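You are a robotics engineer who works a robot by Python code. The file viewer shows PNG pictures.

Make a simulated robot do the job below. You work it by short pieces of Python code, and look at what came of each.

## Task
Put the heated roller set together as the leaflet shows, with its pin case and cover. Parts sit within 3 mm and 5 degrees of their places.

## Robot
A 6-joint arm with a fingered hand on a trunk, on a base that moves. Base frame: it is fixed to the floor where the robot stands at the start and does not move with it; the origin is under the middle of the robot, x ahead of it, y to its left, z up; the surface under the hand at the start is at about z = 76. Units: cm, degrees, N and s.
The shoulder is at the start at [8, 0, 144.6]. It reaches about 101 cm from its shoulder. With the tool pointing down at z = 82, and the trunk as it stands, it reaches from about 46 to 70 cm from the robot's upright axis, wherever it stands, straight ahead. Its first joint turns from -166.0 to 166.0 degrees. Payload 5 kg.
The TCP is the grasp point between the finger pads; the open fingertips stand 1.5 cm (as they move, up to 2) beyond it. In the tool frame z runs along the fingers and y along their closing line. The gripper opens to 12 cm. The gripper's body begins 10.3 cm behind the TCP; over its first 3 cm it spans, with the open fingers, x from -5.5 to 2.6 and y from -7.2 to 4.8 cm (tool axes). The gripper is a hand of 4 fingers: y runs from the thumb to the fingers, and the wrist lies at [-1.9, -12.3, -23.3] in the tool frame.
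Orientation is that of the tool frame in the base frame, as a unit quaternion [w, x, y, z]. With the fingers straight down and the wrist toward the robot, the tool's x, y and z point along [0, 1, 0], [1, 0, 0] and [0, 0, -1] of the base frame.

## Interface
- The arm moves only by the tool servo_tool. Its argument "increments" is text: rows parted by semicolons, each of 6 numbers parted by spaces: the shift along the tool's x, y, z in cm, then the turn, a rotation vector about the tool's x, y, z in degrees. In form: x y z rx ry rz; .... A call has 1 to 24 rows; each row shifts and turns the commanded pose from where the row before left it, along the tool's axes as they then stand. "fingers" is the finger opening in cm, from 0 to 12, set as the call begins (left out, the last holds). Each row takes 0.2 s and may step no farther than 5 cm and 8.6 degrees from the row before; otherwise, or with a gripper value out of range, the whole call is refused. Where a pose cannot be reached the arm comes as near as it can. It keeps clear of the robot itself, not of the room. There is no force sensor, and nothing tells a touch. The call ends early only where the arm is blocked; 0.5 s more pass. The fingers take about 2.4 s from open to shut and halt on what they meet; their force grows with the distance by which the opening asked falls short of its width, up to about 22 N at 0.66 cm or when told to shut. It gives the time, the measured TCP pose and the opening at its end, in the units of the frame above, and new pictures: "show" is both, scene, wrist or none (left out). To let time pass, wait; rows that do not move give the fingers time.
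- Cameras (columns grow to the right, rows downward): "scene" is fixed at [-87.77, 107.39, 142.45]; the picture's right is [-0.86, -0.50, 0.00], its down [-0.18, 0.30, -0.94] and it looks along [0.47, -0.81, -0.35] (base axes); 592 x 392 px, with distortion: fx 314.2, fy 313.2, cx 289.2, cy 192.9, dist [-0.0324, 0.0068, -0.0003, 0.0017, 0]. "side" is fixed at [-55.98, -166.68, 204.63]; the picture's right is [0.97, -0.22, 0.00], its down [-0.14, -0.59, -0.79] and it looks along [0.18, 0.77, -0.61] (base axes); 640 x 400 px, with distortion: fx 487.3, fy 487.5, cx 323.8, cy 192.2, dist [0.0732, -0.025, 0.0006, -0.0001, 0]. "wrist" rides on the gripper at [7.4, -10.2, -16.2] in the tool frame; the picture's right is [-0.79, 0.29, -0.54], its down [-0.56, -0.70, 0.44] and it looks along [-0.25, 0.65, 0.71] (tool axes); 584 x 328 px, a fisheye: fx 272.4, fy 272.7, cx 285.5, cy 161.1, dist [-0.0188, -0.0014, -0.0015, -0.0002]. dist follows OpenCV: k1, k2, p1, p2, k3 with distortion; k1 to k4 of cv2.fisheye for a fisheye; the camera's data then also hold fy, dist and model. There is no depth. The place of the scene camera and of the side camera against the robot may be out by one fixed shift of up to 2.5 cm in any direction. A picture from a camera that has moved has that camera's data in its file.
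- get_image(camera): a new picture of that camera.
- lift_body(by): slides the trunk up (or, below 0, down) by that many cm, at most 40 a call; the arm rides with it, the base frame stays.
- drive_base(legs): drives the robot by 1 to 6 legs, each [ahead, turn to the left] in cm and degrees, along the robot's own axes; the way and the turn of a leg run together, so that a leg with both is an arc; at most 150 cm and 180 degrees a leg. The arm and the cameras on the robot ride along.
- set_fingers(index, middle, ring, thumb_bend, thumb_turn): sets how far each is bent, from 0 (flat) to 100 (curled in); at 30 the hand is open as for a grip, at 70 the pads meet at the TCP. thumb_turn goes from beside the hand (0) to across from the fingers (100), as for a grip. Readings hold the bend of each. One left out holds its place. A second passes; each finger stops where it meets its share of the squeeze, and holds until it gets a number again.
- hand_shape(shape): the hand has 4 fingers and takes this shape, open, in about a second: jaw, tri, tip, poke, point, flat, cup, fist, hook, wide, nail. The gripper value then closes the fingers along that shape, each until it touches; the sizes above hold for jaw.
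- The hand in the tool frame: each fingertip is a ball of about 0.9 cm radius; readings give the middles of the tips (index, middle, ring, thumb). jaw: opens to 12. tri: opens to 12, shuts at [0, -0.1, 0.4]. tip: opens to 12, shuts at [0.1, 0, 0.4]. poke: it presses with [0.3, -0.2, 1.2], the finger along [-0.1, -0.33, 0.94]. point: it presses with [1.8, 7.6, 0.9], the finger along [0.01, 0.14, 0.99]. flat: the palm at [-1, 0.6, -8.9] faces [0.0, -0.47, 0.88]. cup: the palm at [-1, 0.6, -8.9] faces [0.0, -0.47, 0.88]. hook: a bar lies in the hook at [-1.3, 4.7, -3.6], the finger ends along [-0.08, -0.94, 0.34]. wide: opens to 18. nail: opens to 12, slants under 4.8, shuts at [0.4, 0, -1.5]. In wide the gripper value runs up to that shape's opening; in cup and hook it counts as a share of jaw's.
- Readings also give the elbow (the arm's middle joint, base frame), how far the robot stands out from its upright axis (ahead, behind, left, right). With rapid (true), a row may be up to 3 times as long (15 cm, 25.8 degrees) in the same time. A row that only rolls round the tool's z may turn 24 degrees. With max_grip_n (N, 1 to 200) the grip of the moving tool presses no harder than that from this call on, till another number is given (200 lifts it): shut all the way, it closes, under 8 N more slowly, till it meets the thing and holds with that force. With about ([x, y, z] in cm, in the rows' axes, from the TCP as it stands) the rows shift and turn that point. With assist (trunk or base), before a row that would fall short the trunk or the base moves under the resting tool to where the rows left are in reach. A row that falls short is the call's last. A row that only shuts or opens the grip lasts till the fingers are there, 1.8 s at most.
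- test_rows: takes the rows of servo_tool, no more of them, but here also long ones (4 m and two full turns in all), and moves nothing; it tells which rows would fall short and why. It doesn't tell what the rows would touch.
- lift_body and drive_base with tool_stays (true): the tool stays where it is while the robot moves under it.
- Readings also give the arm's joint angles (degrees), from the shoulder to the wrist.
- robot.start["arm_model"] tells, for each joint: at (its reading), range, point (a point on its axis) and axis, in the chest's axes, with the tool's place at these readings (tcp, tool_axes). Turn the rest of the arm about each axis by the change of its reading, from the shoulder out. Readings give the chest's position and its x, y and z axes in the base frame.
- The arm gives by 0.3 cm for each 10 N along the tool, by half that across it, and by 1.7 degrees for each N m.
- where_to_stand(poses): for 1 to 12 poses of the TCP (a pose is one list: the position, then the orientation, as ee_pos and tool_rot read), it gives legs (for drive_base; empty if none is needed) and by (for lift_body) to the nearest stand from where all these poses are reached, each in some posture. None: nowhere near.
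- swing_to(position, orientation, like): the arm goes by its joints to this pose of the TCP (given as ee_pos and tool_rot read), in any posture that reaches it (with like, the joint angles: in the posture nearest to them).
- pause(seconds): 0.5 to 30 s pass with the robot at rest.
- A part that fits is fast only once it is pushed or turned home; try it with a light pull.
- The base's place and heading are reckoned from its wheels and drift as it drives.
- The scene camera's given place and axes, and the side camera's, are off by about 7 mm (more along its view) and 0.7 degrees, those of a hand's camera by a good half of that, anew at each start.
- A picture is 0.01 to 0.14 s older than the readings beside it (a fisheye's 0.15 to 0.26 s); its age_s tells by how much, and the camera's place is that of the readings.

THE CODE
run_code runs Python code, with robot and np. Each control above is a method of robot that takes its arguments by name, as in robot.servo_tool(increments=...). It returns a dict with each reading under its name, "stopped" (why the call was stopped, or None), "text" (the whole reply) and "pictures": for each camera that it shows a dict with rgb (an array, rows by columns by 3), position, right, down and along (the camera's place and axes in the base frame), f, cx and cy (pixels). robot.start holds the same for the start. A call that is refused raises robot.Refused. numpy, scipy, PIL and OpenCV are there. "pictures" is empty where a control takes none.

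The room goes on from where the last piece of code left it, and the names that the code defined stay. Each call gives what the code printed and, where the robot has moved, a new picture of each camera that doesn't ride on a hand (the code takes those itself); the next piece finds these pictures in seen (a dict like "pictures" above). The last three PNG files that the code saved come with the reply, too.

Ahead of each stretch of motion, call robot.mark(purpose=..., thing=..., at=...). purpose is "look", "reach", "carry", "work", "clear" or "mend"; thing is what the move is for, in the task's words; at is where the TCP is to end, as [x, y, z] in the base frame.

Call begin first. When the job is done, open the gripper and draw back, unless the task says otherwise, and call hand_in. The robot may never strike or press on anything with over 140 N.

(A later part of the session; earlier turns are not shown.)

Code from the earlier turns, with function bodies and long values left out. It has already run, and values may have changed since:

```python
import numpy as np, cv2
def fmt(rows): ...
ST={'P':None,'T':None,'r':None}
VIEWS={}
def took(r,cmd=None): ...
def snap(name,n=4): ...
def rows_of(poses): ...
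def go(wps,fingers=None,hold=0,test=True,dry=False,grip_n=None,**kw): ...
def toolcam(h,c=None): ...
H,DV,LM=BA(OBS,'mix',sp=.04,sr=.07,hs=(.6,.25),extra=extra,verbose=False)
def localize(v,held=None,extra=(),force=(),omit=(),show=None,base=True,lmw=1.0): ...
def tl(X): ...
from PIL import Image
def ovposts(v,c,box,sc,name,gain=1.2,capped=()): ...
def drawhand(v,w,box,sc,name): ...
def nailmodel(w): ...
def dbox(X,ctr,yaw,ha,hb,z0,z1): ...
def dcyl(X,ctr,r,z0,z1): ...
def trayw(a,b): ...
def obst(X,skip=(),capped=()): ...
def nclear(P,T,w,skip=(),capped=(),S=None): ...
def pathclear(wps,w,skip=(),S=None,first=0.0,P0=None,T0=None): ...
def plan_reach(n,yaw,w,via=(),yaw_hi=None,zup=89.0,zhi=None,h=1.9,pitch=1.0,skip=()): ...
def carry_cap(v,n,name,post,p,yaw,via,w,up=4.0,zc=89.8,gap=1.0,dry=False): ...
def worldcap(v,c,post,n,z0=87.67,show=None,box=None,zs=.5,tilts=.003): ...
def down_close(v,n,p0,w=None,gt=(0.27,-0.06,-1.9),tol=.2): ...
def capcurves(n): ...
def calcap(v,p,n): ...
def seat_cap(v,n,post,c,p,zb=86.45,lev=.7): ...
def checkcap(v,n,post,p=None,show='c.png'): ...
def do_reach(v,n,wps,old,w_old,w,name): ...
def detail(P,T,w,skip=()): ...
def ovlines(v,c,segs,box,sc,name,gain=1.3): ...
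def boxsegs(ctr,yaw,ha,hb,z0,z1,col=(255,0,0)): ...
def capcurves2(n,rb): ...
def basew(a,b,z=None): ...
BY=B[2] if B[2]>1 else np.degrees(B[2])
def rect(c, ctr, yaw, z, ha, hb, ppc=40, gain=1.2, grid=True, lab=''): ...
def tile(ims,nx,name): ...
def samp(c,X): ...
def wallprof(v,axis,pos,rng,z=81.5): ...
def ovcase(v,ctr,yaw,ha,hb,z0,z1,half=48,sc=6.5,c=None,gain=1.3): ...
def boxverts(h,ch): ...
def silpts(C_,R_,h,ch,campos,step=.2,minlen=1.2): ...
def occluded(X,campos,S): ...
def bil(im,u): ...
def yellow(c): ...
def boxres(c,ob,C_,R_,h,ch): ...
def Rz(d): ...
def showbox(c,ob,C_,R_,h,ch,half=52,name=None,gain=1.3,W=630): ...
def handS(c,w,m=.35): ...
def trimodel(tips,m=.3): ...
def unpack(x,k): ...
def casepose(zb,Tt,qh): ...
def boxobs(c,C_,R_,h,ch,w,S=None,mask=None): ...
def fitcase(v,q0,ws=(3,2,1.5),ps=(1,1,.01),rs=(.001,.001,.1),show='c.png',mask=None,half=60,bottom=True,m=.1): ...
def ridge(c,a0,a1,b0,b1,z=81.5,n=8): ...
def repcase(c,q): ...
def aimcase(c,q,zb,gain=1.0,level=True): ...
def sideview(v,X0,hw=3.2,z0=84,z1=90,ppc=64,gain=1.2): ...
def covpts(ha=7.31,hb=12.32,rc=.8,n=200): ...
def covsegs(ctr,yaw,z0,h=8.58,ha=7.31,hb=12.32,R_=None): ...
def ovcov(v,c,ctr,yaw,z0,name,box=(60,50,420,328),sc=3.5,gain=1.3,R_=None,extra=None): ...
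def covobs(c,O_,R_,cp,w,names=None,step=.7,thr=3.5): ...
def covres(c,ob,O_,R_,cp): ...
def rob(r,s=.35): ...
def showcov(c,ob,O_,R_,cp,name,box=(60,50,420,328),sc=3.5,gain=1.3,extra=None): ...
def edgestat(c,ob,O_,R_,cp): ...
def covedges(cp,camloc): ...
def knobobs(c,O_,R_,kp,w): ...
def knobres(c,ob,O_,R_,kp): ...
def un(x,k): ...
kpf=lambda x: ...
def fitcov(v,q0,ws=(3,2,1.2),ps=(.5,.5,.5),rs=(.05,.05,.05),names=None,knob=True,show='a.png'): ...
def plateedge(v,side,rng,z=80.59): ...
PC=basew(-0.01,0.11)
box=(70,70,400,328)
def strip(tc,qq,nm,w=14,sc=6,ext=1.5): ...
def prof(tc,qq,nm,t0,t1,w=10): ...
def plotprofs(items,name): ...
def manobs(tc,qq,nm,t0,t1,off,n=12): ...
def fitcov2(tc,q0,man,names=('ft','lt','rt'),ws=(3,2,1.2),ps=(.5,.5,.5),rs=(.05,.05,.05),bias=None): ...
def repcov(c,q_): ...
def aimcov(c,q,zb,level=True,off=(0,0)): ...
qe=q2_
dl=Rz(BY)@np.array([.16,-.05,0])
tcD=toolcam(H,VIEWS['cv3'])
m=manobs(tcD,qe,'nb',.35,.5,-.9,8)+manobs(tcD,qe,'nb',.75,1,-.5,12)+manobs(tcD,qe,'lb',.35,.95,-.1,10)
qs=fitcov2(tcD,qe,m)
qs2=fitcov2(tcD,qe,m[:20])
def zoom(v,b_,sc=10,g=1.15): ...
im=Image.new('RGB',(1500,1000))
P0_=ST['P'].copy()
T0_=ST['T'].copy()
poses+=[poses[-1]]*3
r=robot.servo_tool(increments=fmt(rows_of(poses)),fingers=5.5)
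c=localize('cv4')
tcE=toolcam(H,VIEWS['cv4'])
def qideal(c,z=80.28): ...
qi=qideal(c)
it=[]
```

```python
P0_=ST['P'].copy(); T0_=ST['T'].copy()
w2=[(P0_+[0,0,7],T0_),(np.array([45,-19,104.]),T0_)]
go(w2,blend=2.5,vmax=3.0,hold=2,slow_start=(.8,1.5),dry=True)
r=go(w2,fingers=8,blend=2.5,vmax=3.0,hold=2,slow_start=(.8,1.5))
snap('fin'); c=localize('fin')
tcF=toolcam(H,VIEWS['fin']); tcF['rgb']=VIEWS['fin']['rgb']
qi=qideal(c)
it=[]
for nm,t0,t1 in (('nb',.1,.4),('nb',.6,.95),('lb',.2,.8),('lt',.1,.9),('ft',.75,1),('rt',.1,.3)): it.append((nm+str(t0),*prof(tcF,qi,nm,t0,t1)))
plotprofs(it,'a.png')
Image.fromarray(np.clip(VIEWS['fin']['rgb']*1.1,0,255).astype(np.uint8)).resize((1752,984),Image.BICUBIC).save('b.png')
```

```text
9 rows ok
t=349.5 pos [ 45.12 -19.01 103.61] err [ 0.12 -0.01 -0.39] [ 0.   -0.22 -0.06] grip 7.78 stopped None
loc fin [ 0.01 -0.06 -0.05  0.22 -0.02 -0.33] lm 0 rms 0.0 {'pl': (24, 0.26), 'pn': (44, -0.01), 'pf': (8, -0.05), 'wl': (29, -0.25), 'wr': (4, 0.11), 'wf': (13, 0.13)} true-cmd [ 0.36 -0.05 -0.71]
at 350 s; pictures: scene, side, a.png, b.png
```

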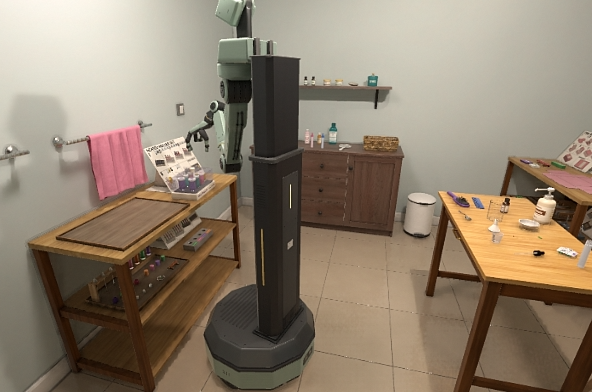

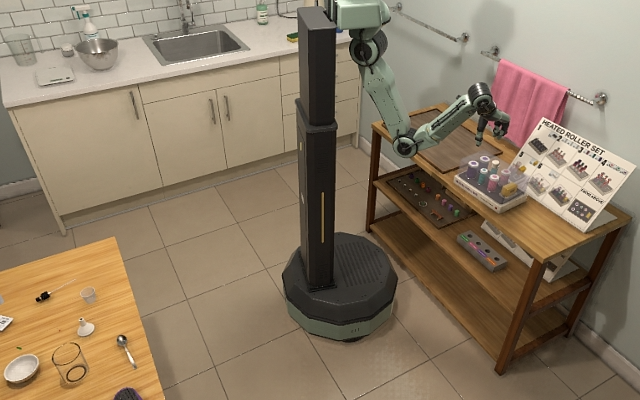

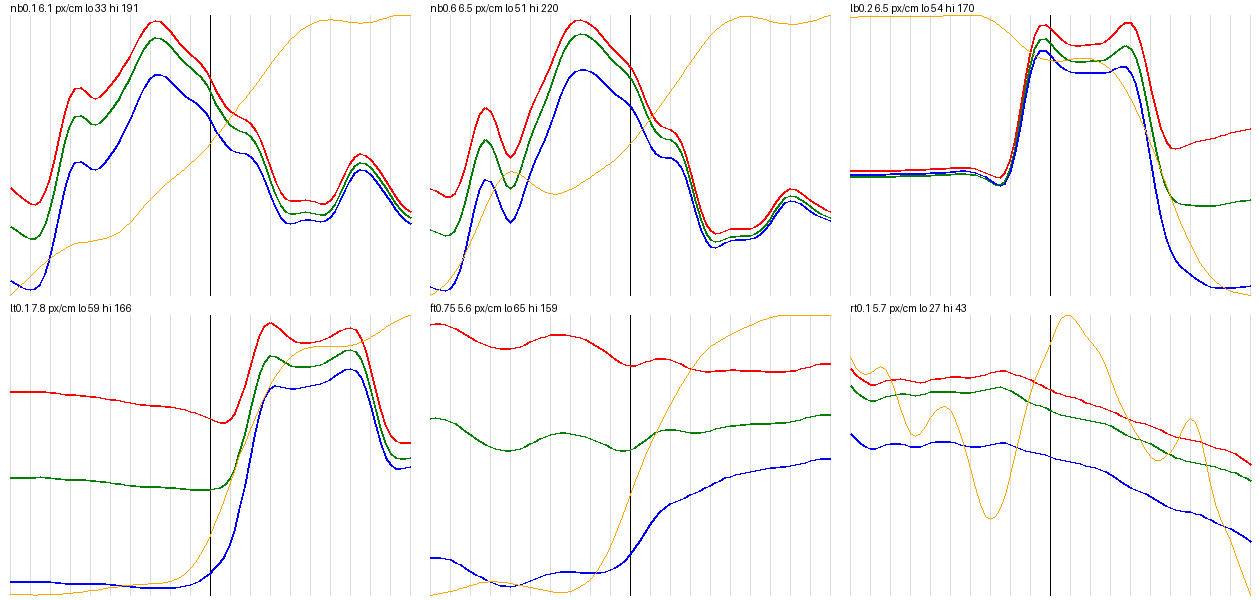

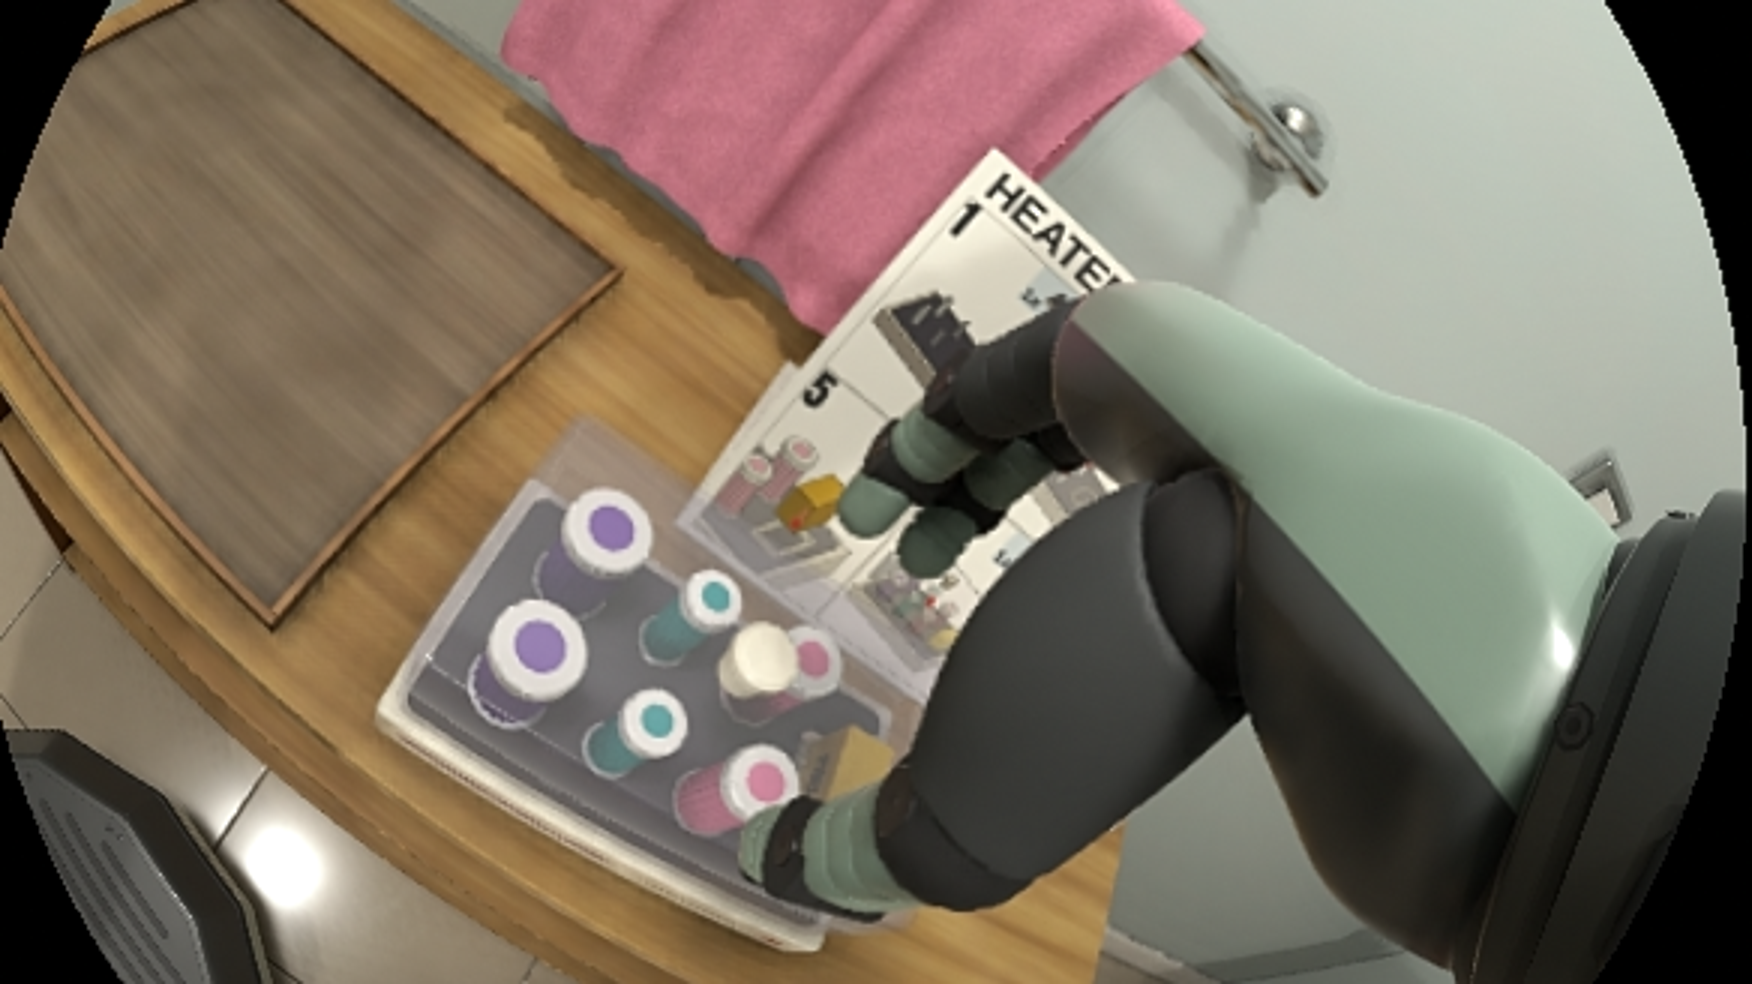

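```python
s0=robot.start['pictures']
def avgim(cn,n=6):
    out=[]
    for _ in range(n):
        g=robot.get_image(camera=cn); out.append(g['pictures'][cn]['rgb'].astype(float))
    return np.mean(out,0).astype(np.uint8)
sd=avgim('side'); scn=avgim('scene')
def cr(a,b_,sc): return Image.fromarray(np.asarray(a,np.uint8)).crop(b_).resize(((b_[2]-b_[0])*sc,(b_[3]-b_[1])*sc),Image.LANCZOS)
im=Image.new('RGB',(1680,1500))
if 'side' in s0: im.paste(cr(s0['side']['rgb'],(360,40,640,310),3),(0,0))
im.paste(cr(sd,(360,40,640,310),3),(840,0))
im.paste(cr(s0['scene']['rgb'],(0,100,280,330),3),(0,810)); im.paste(cr(scn,(0,100,280,330),3),(840,810)); im.save('a.png')
cr(sd,(440,110,640,240),8).save('b.png')
```

```text
at 350 s; pictures: a.png, b.png
```

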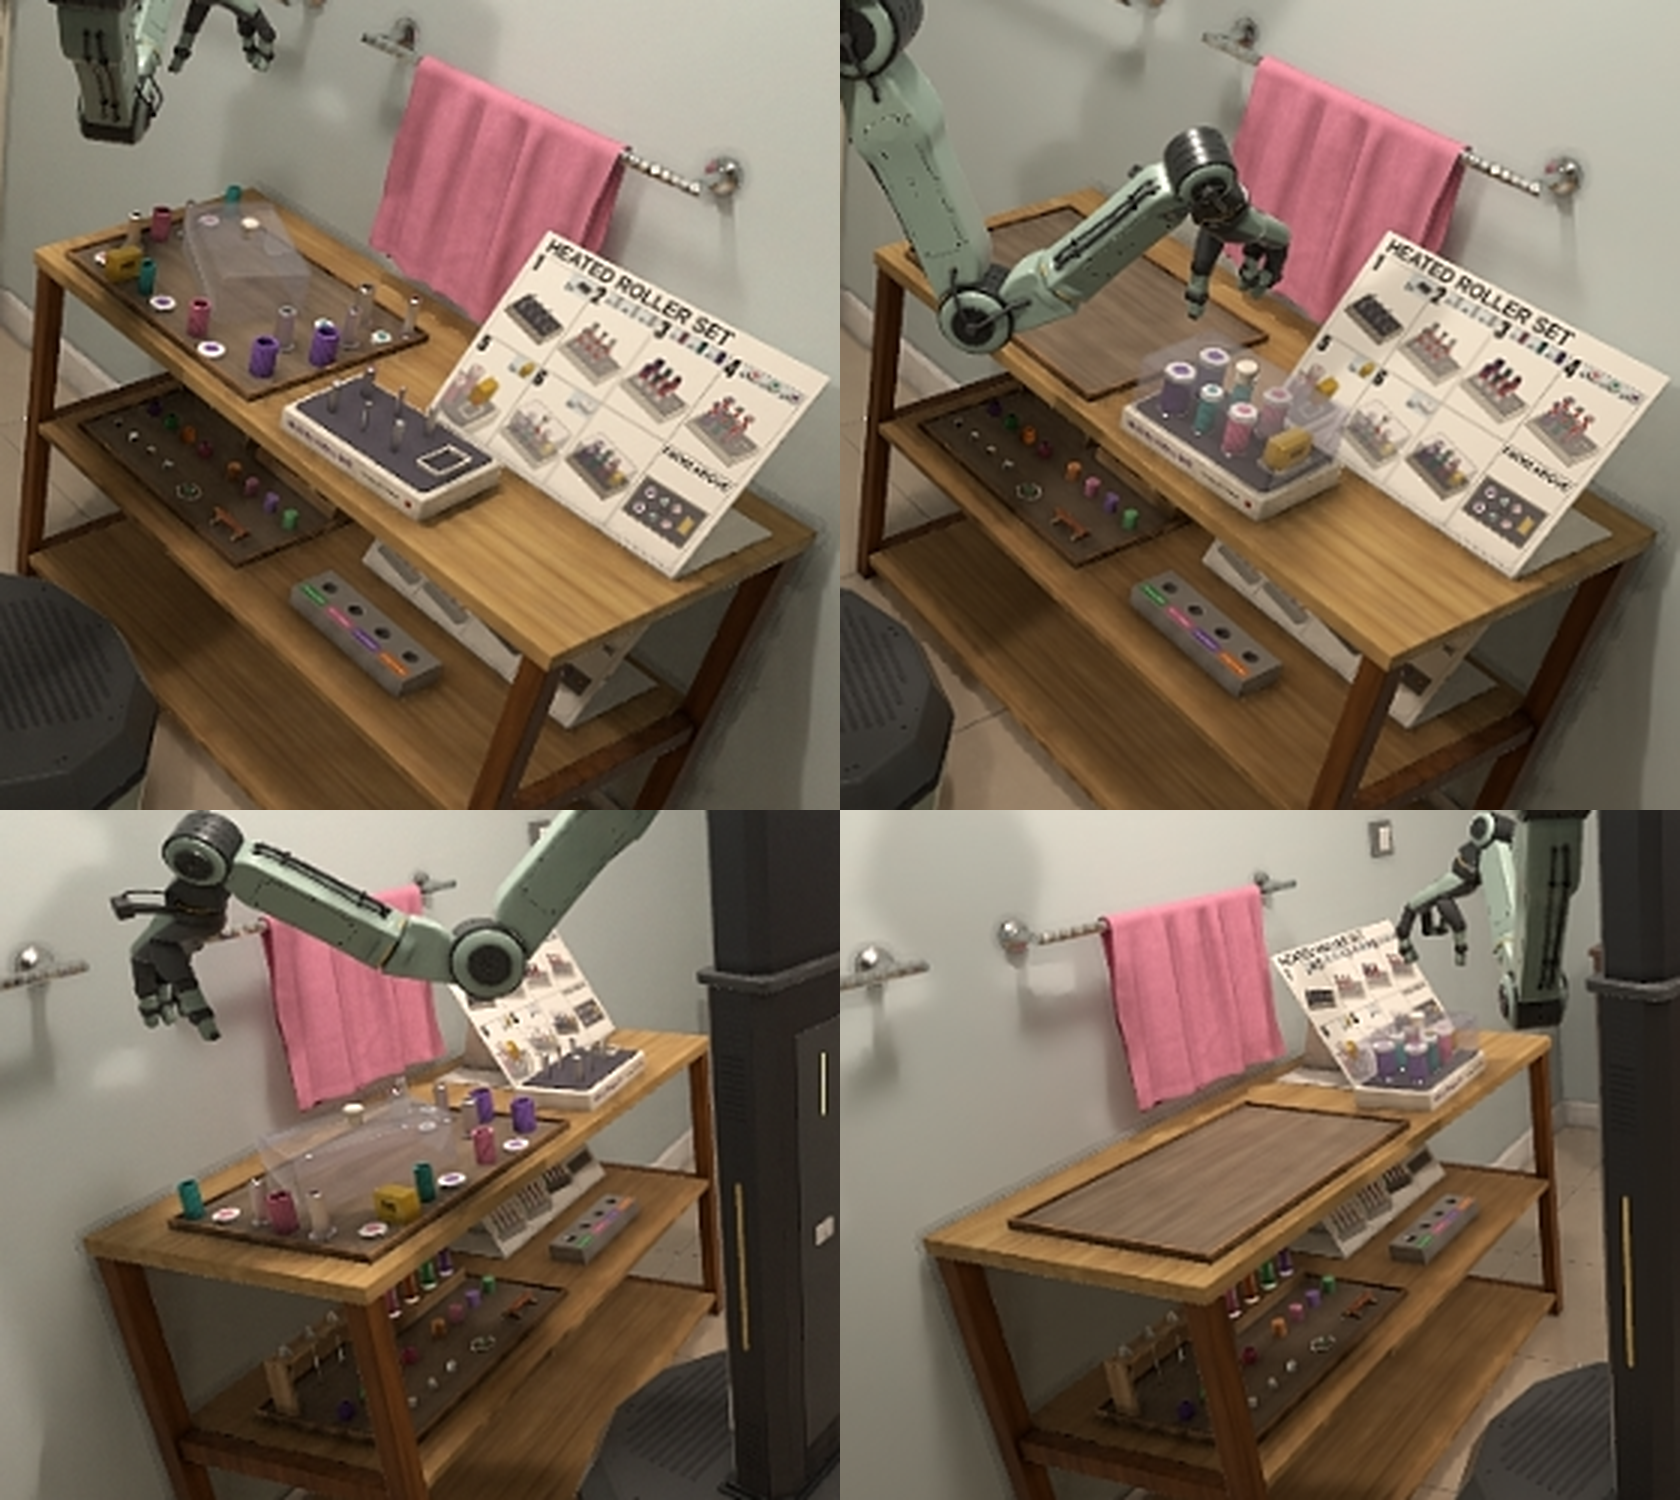

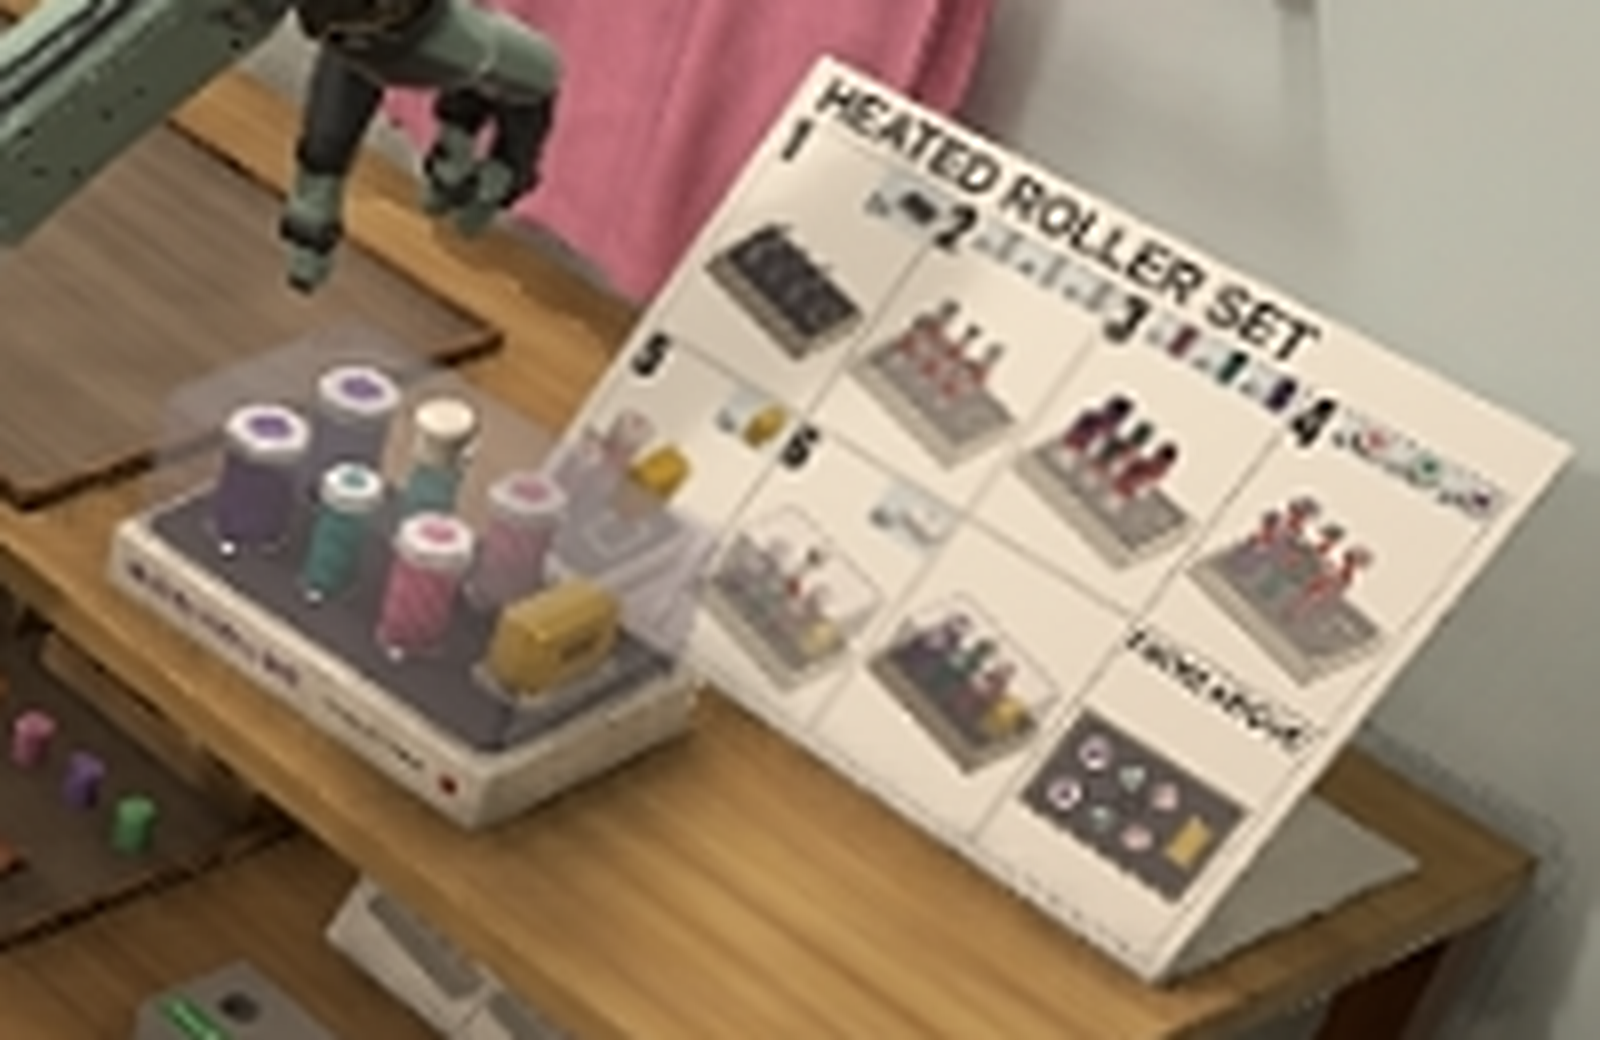

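Request:
hand_in()

```text
Handed in.
```

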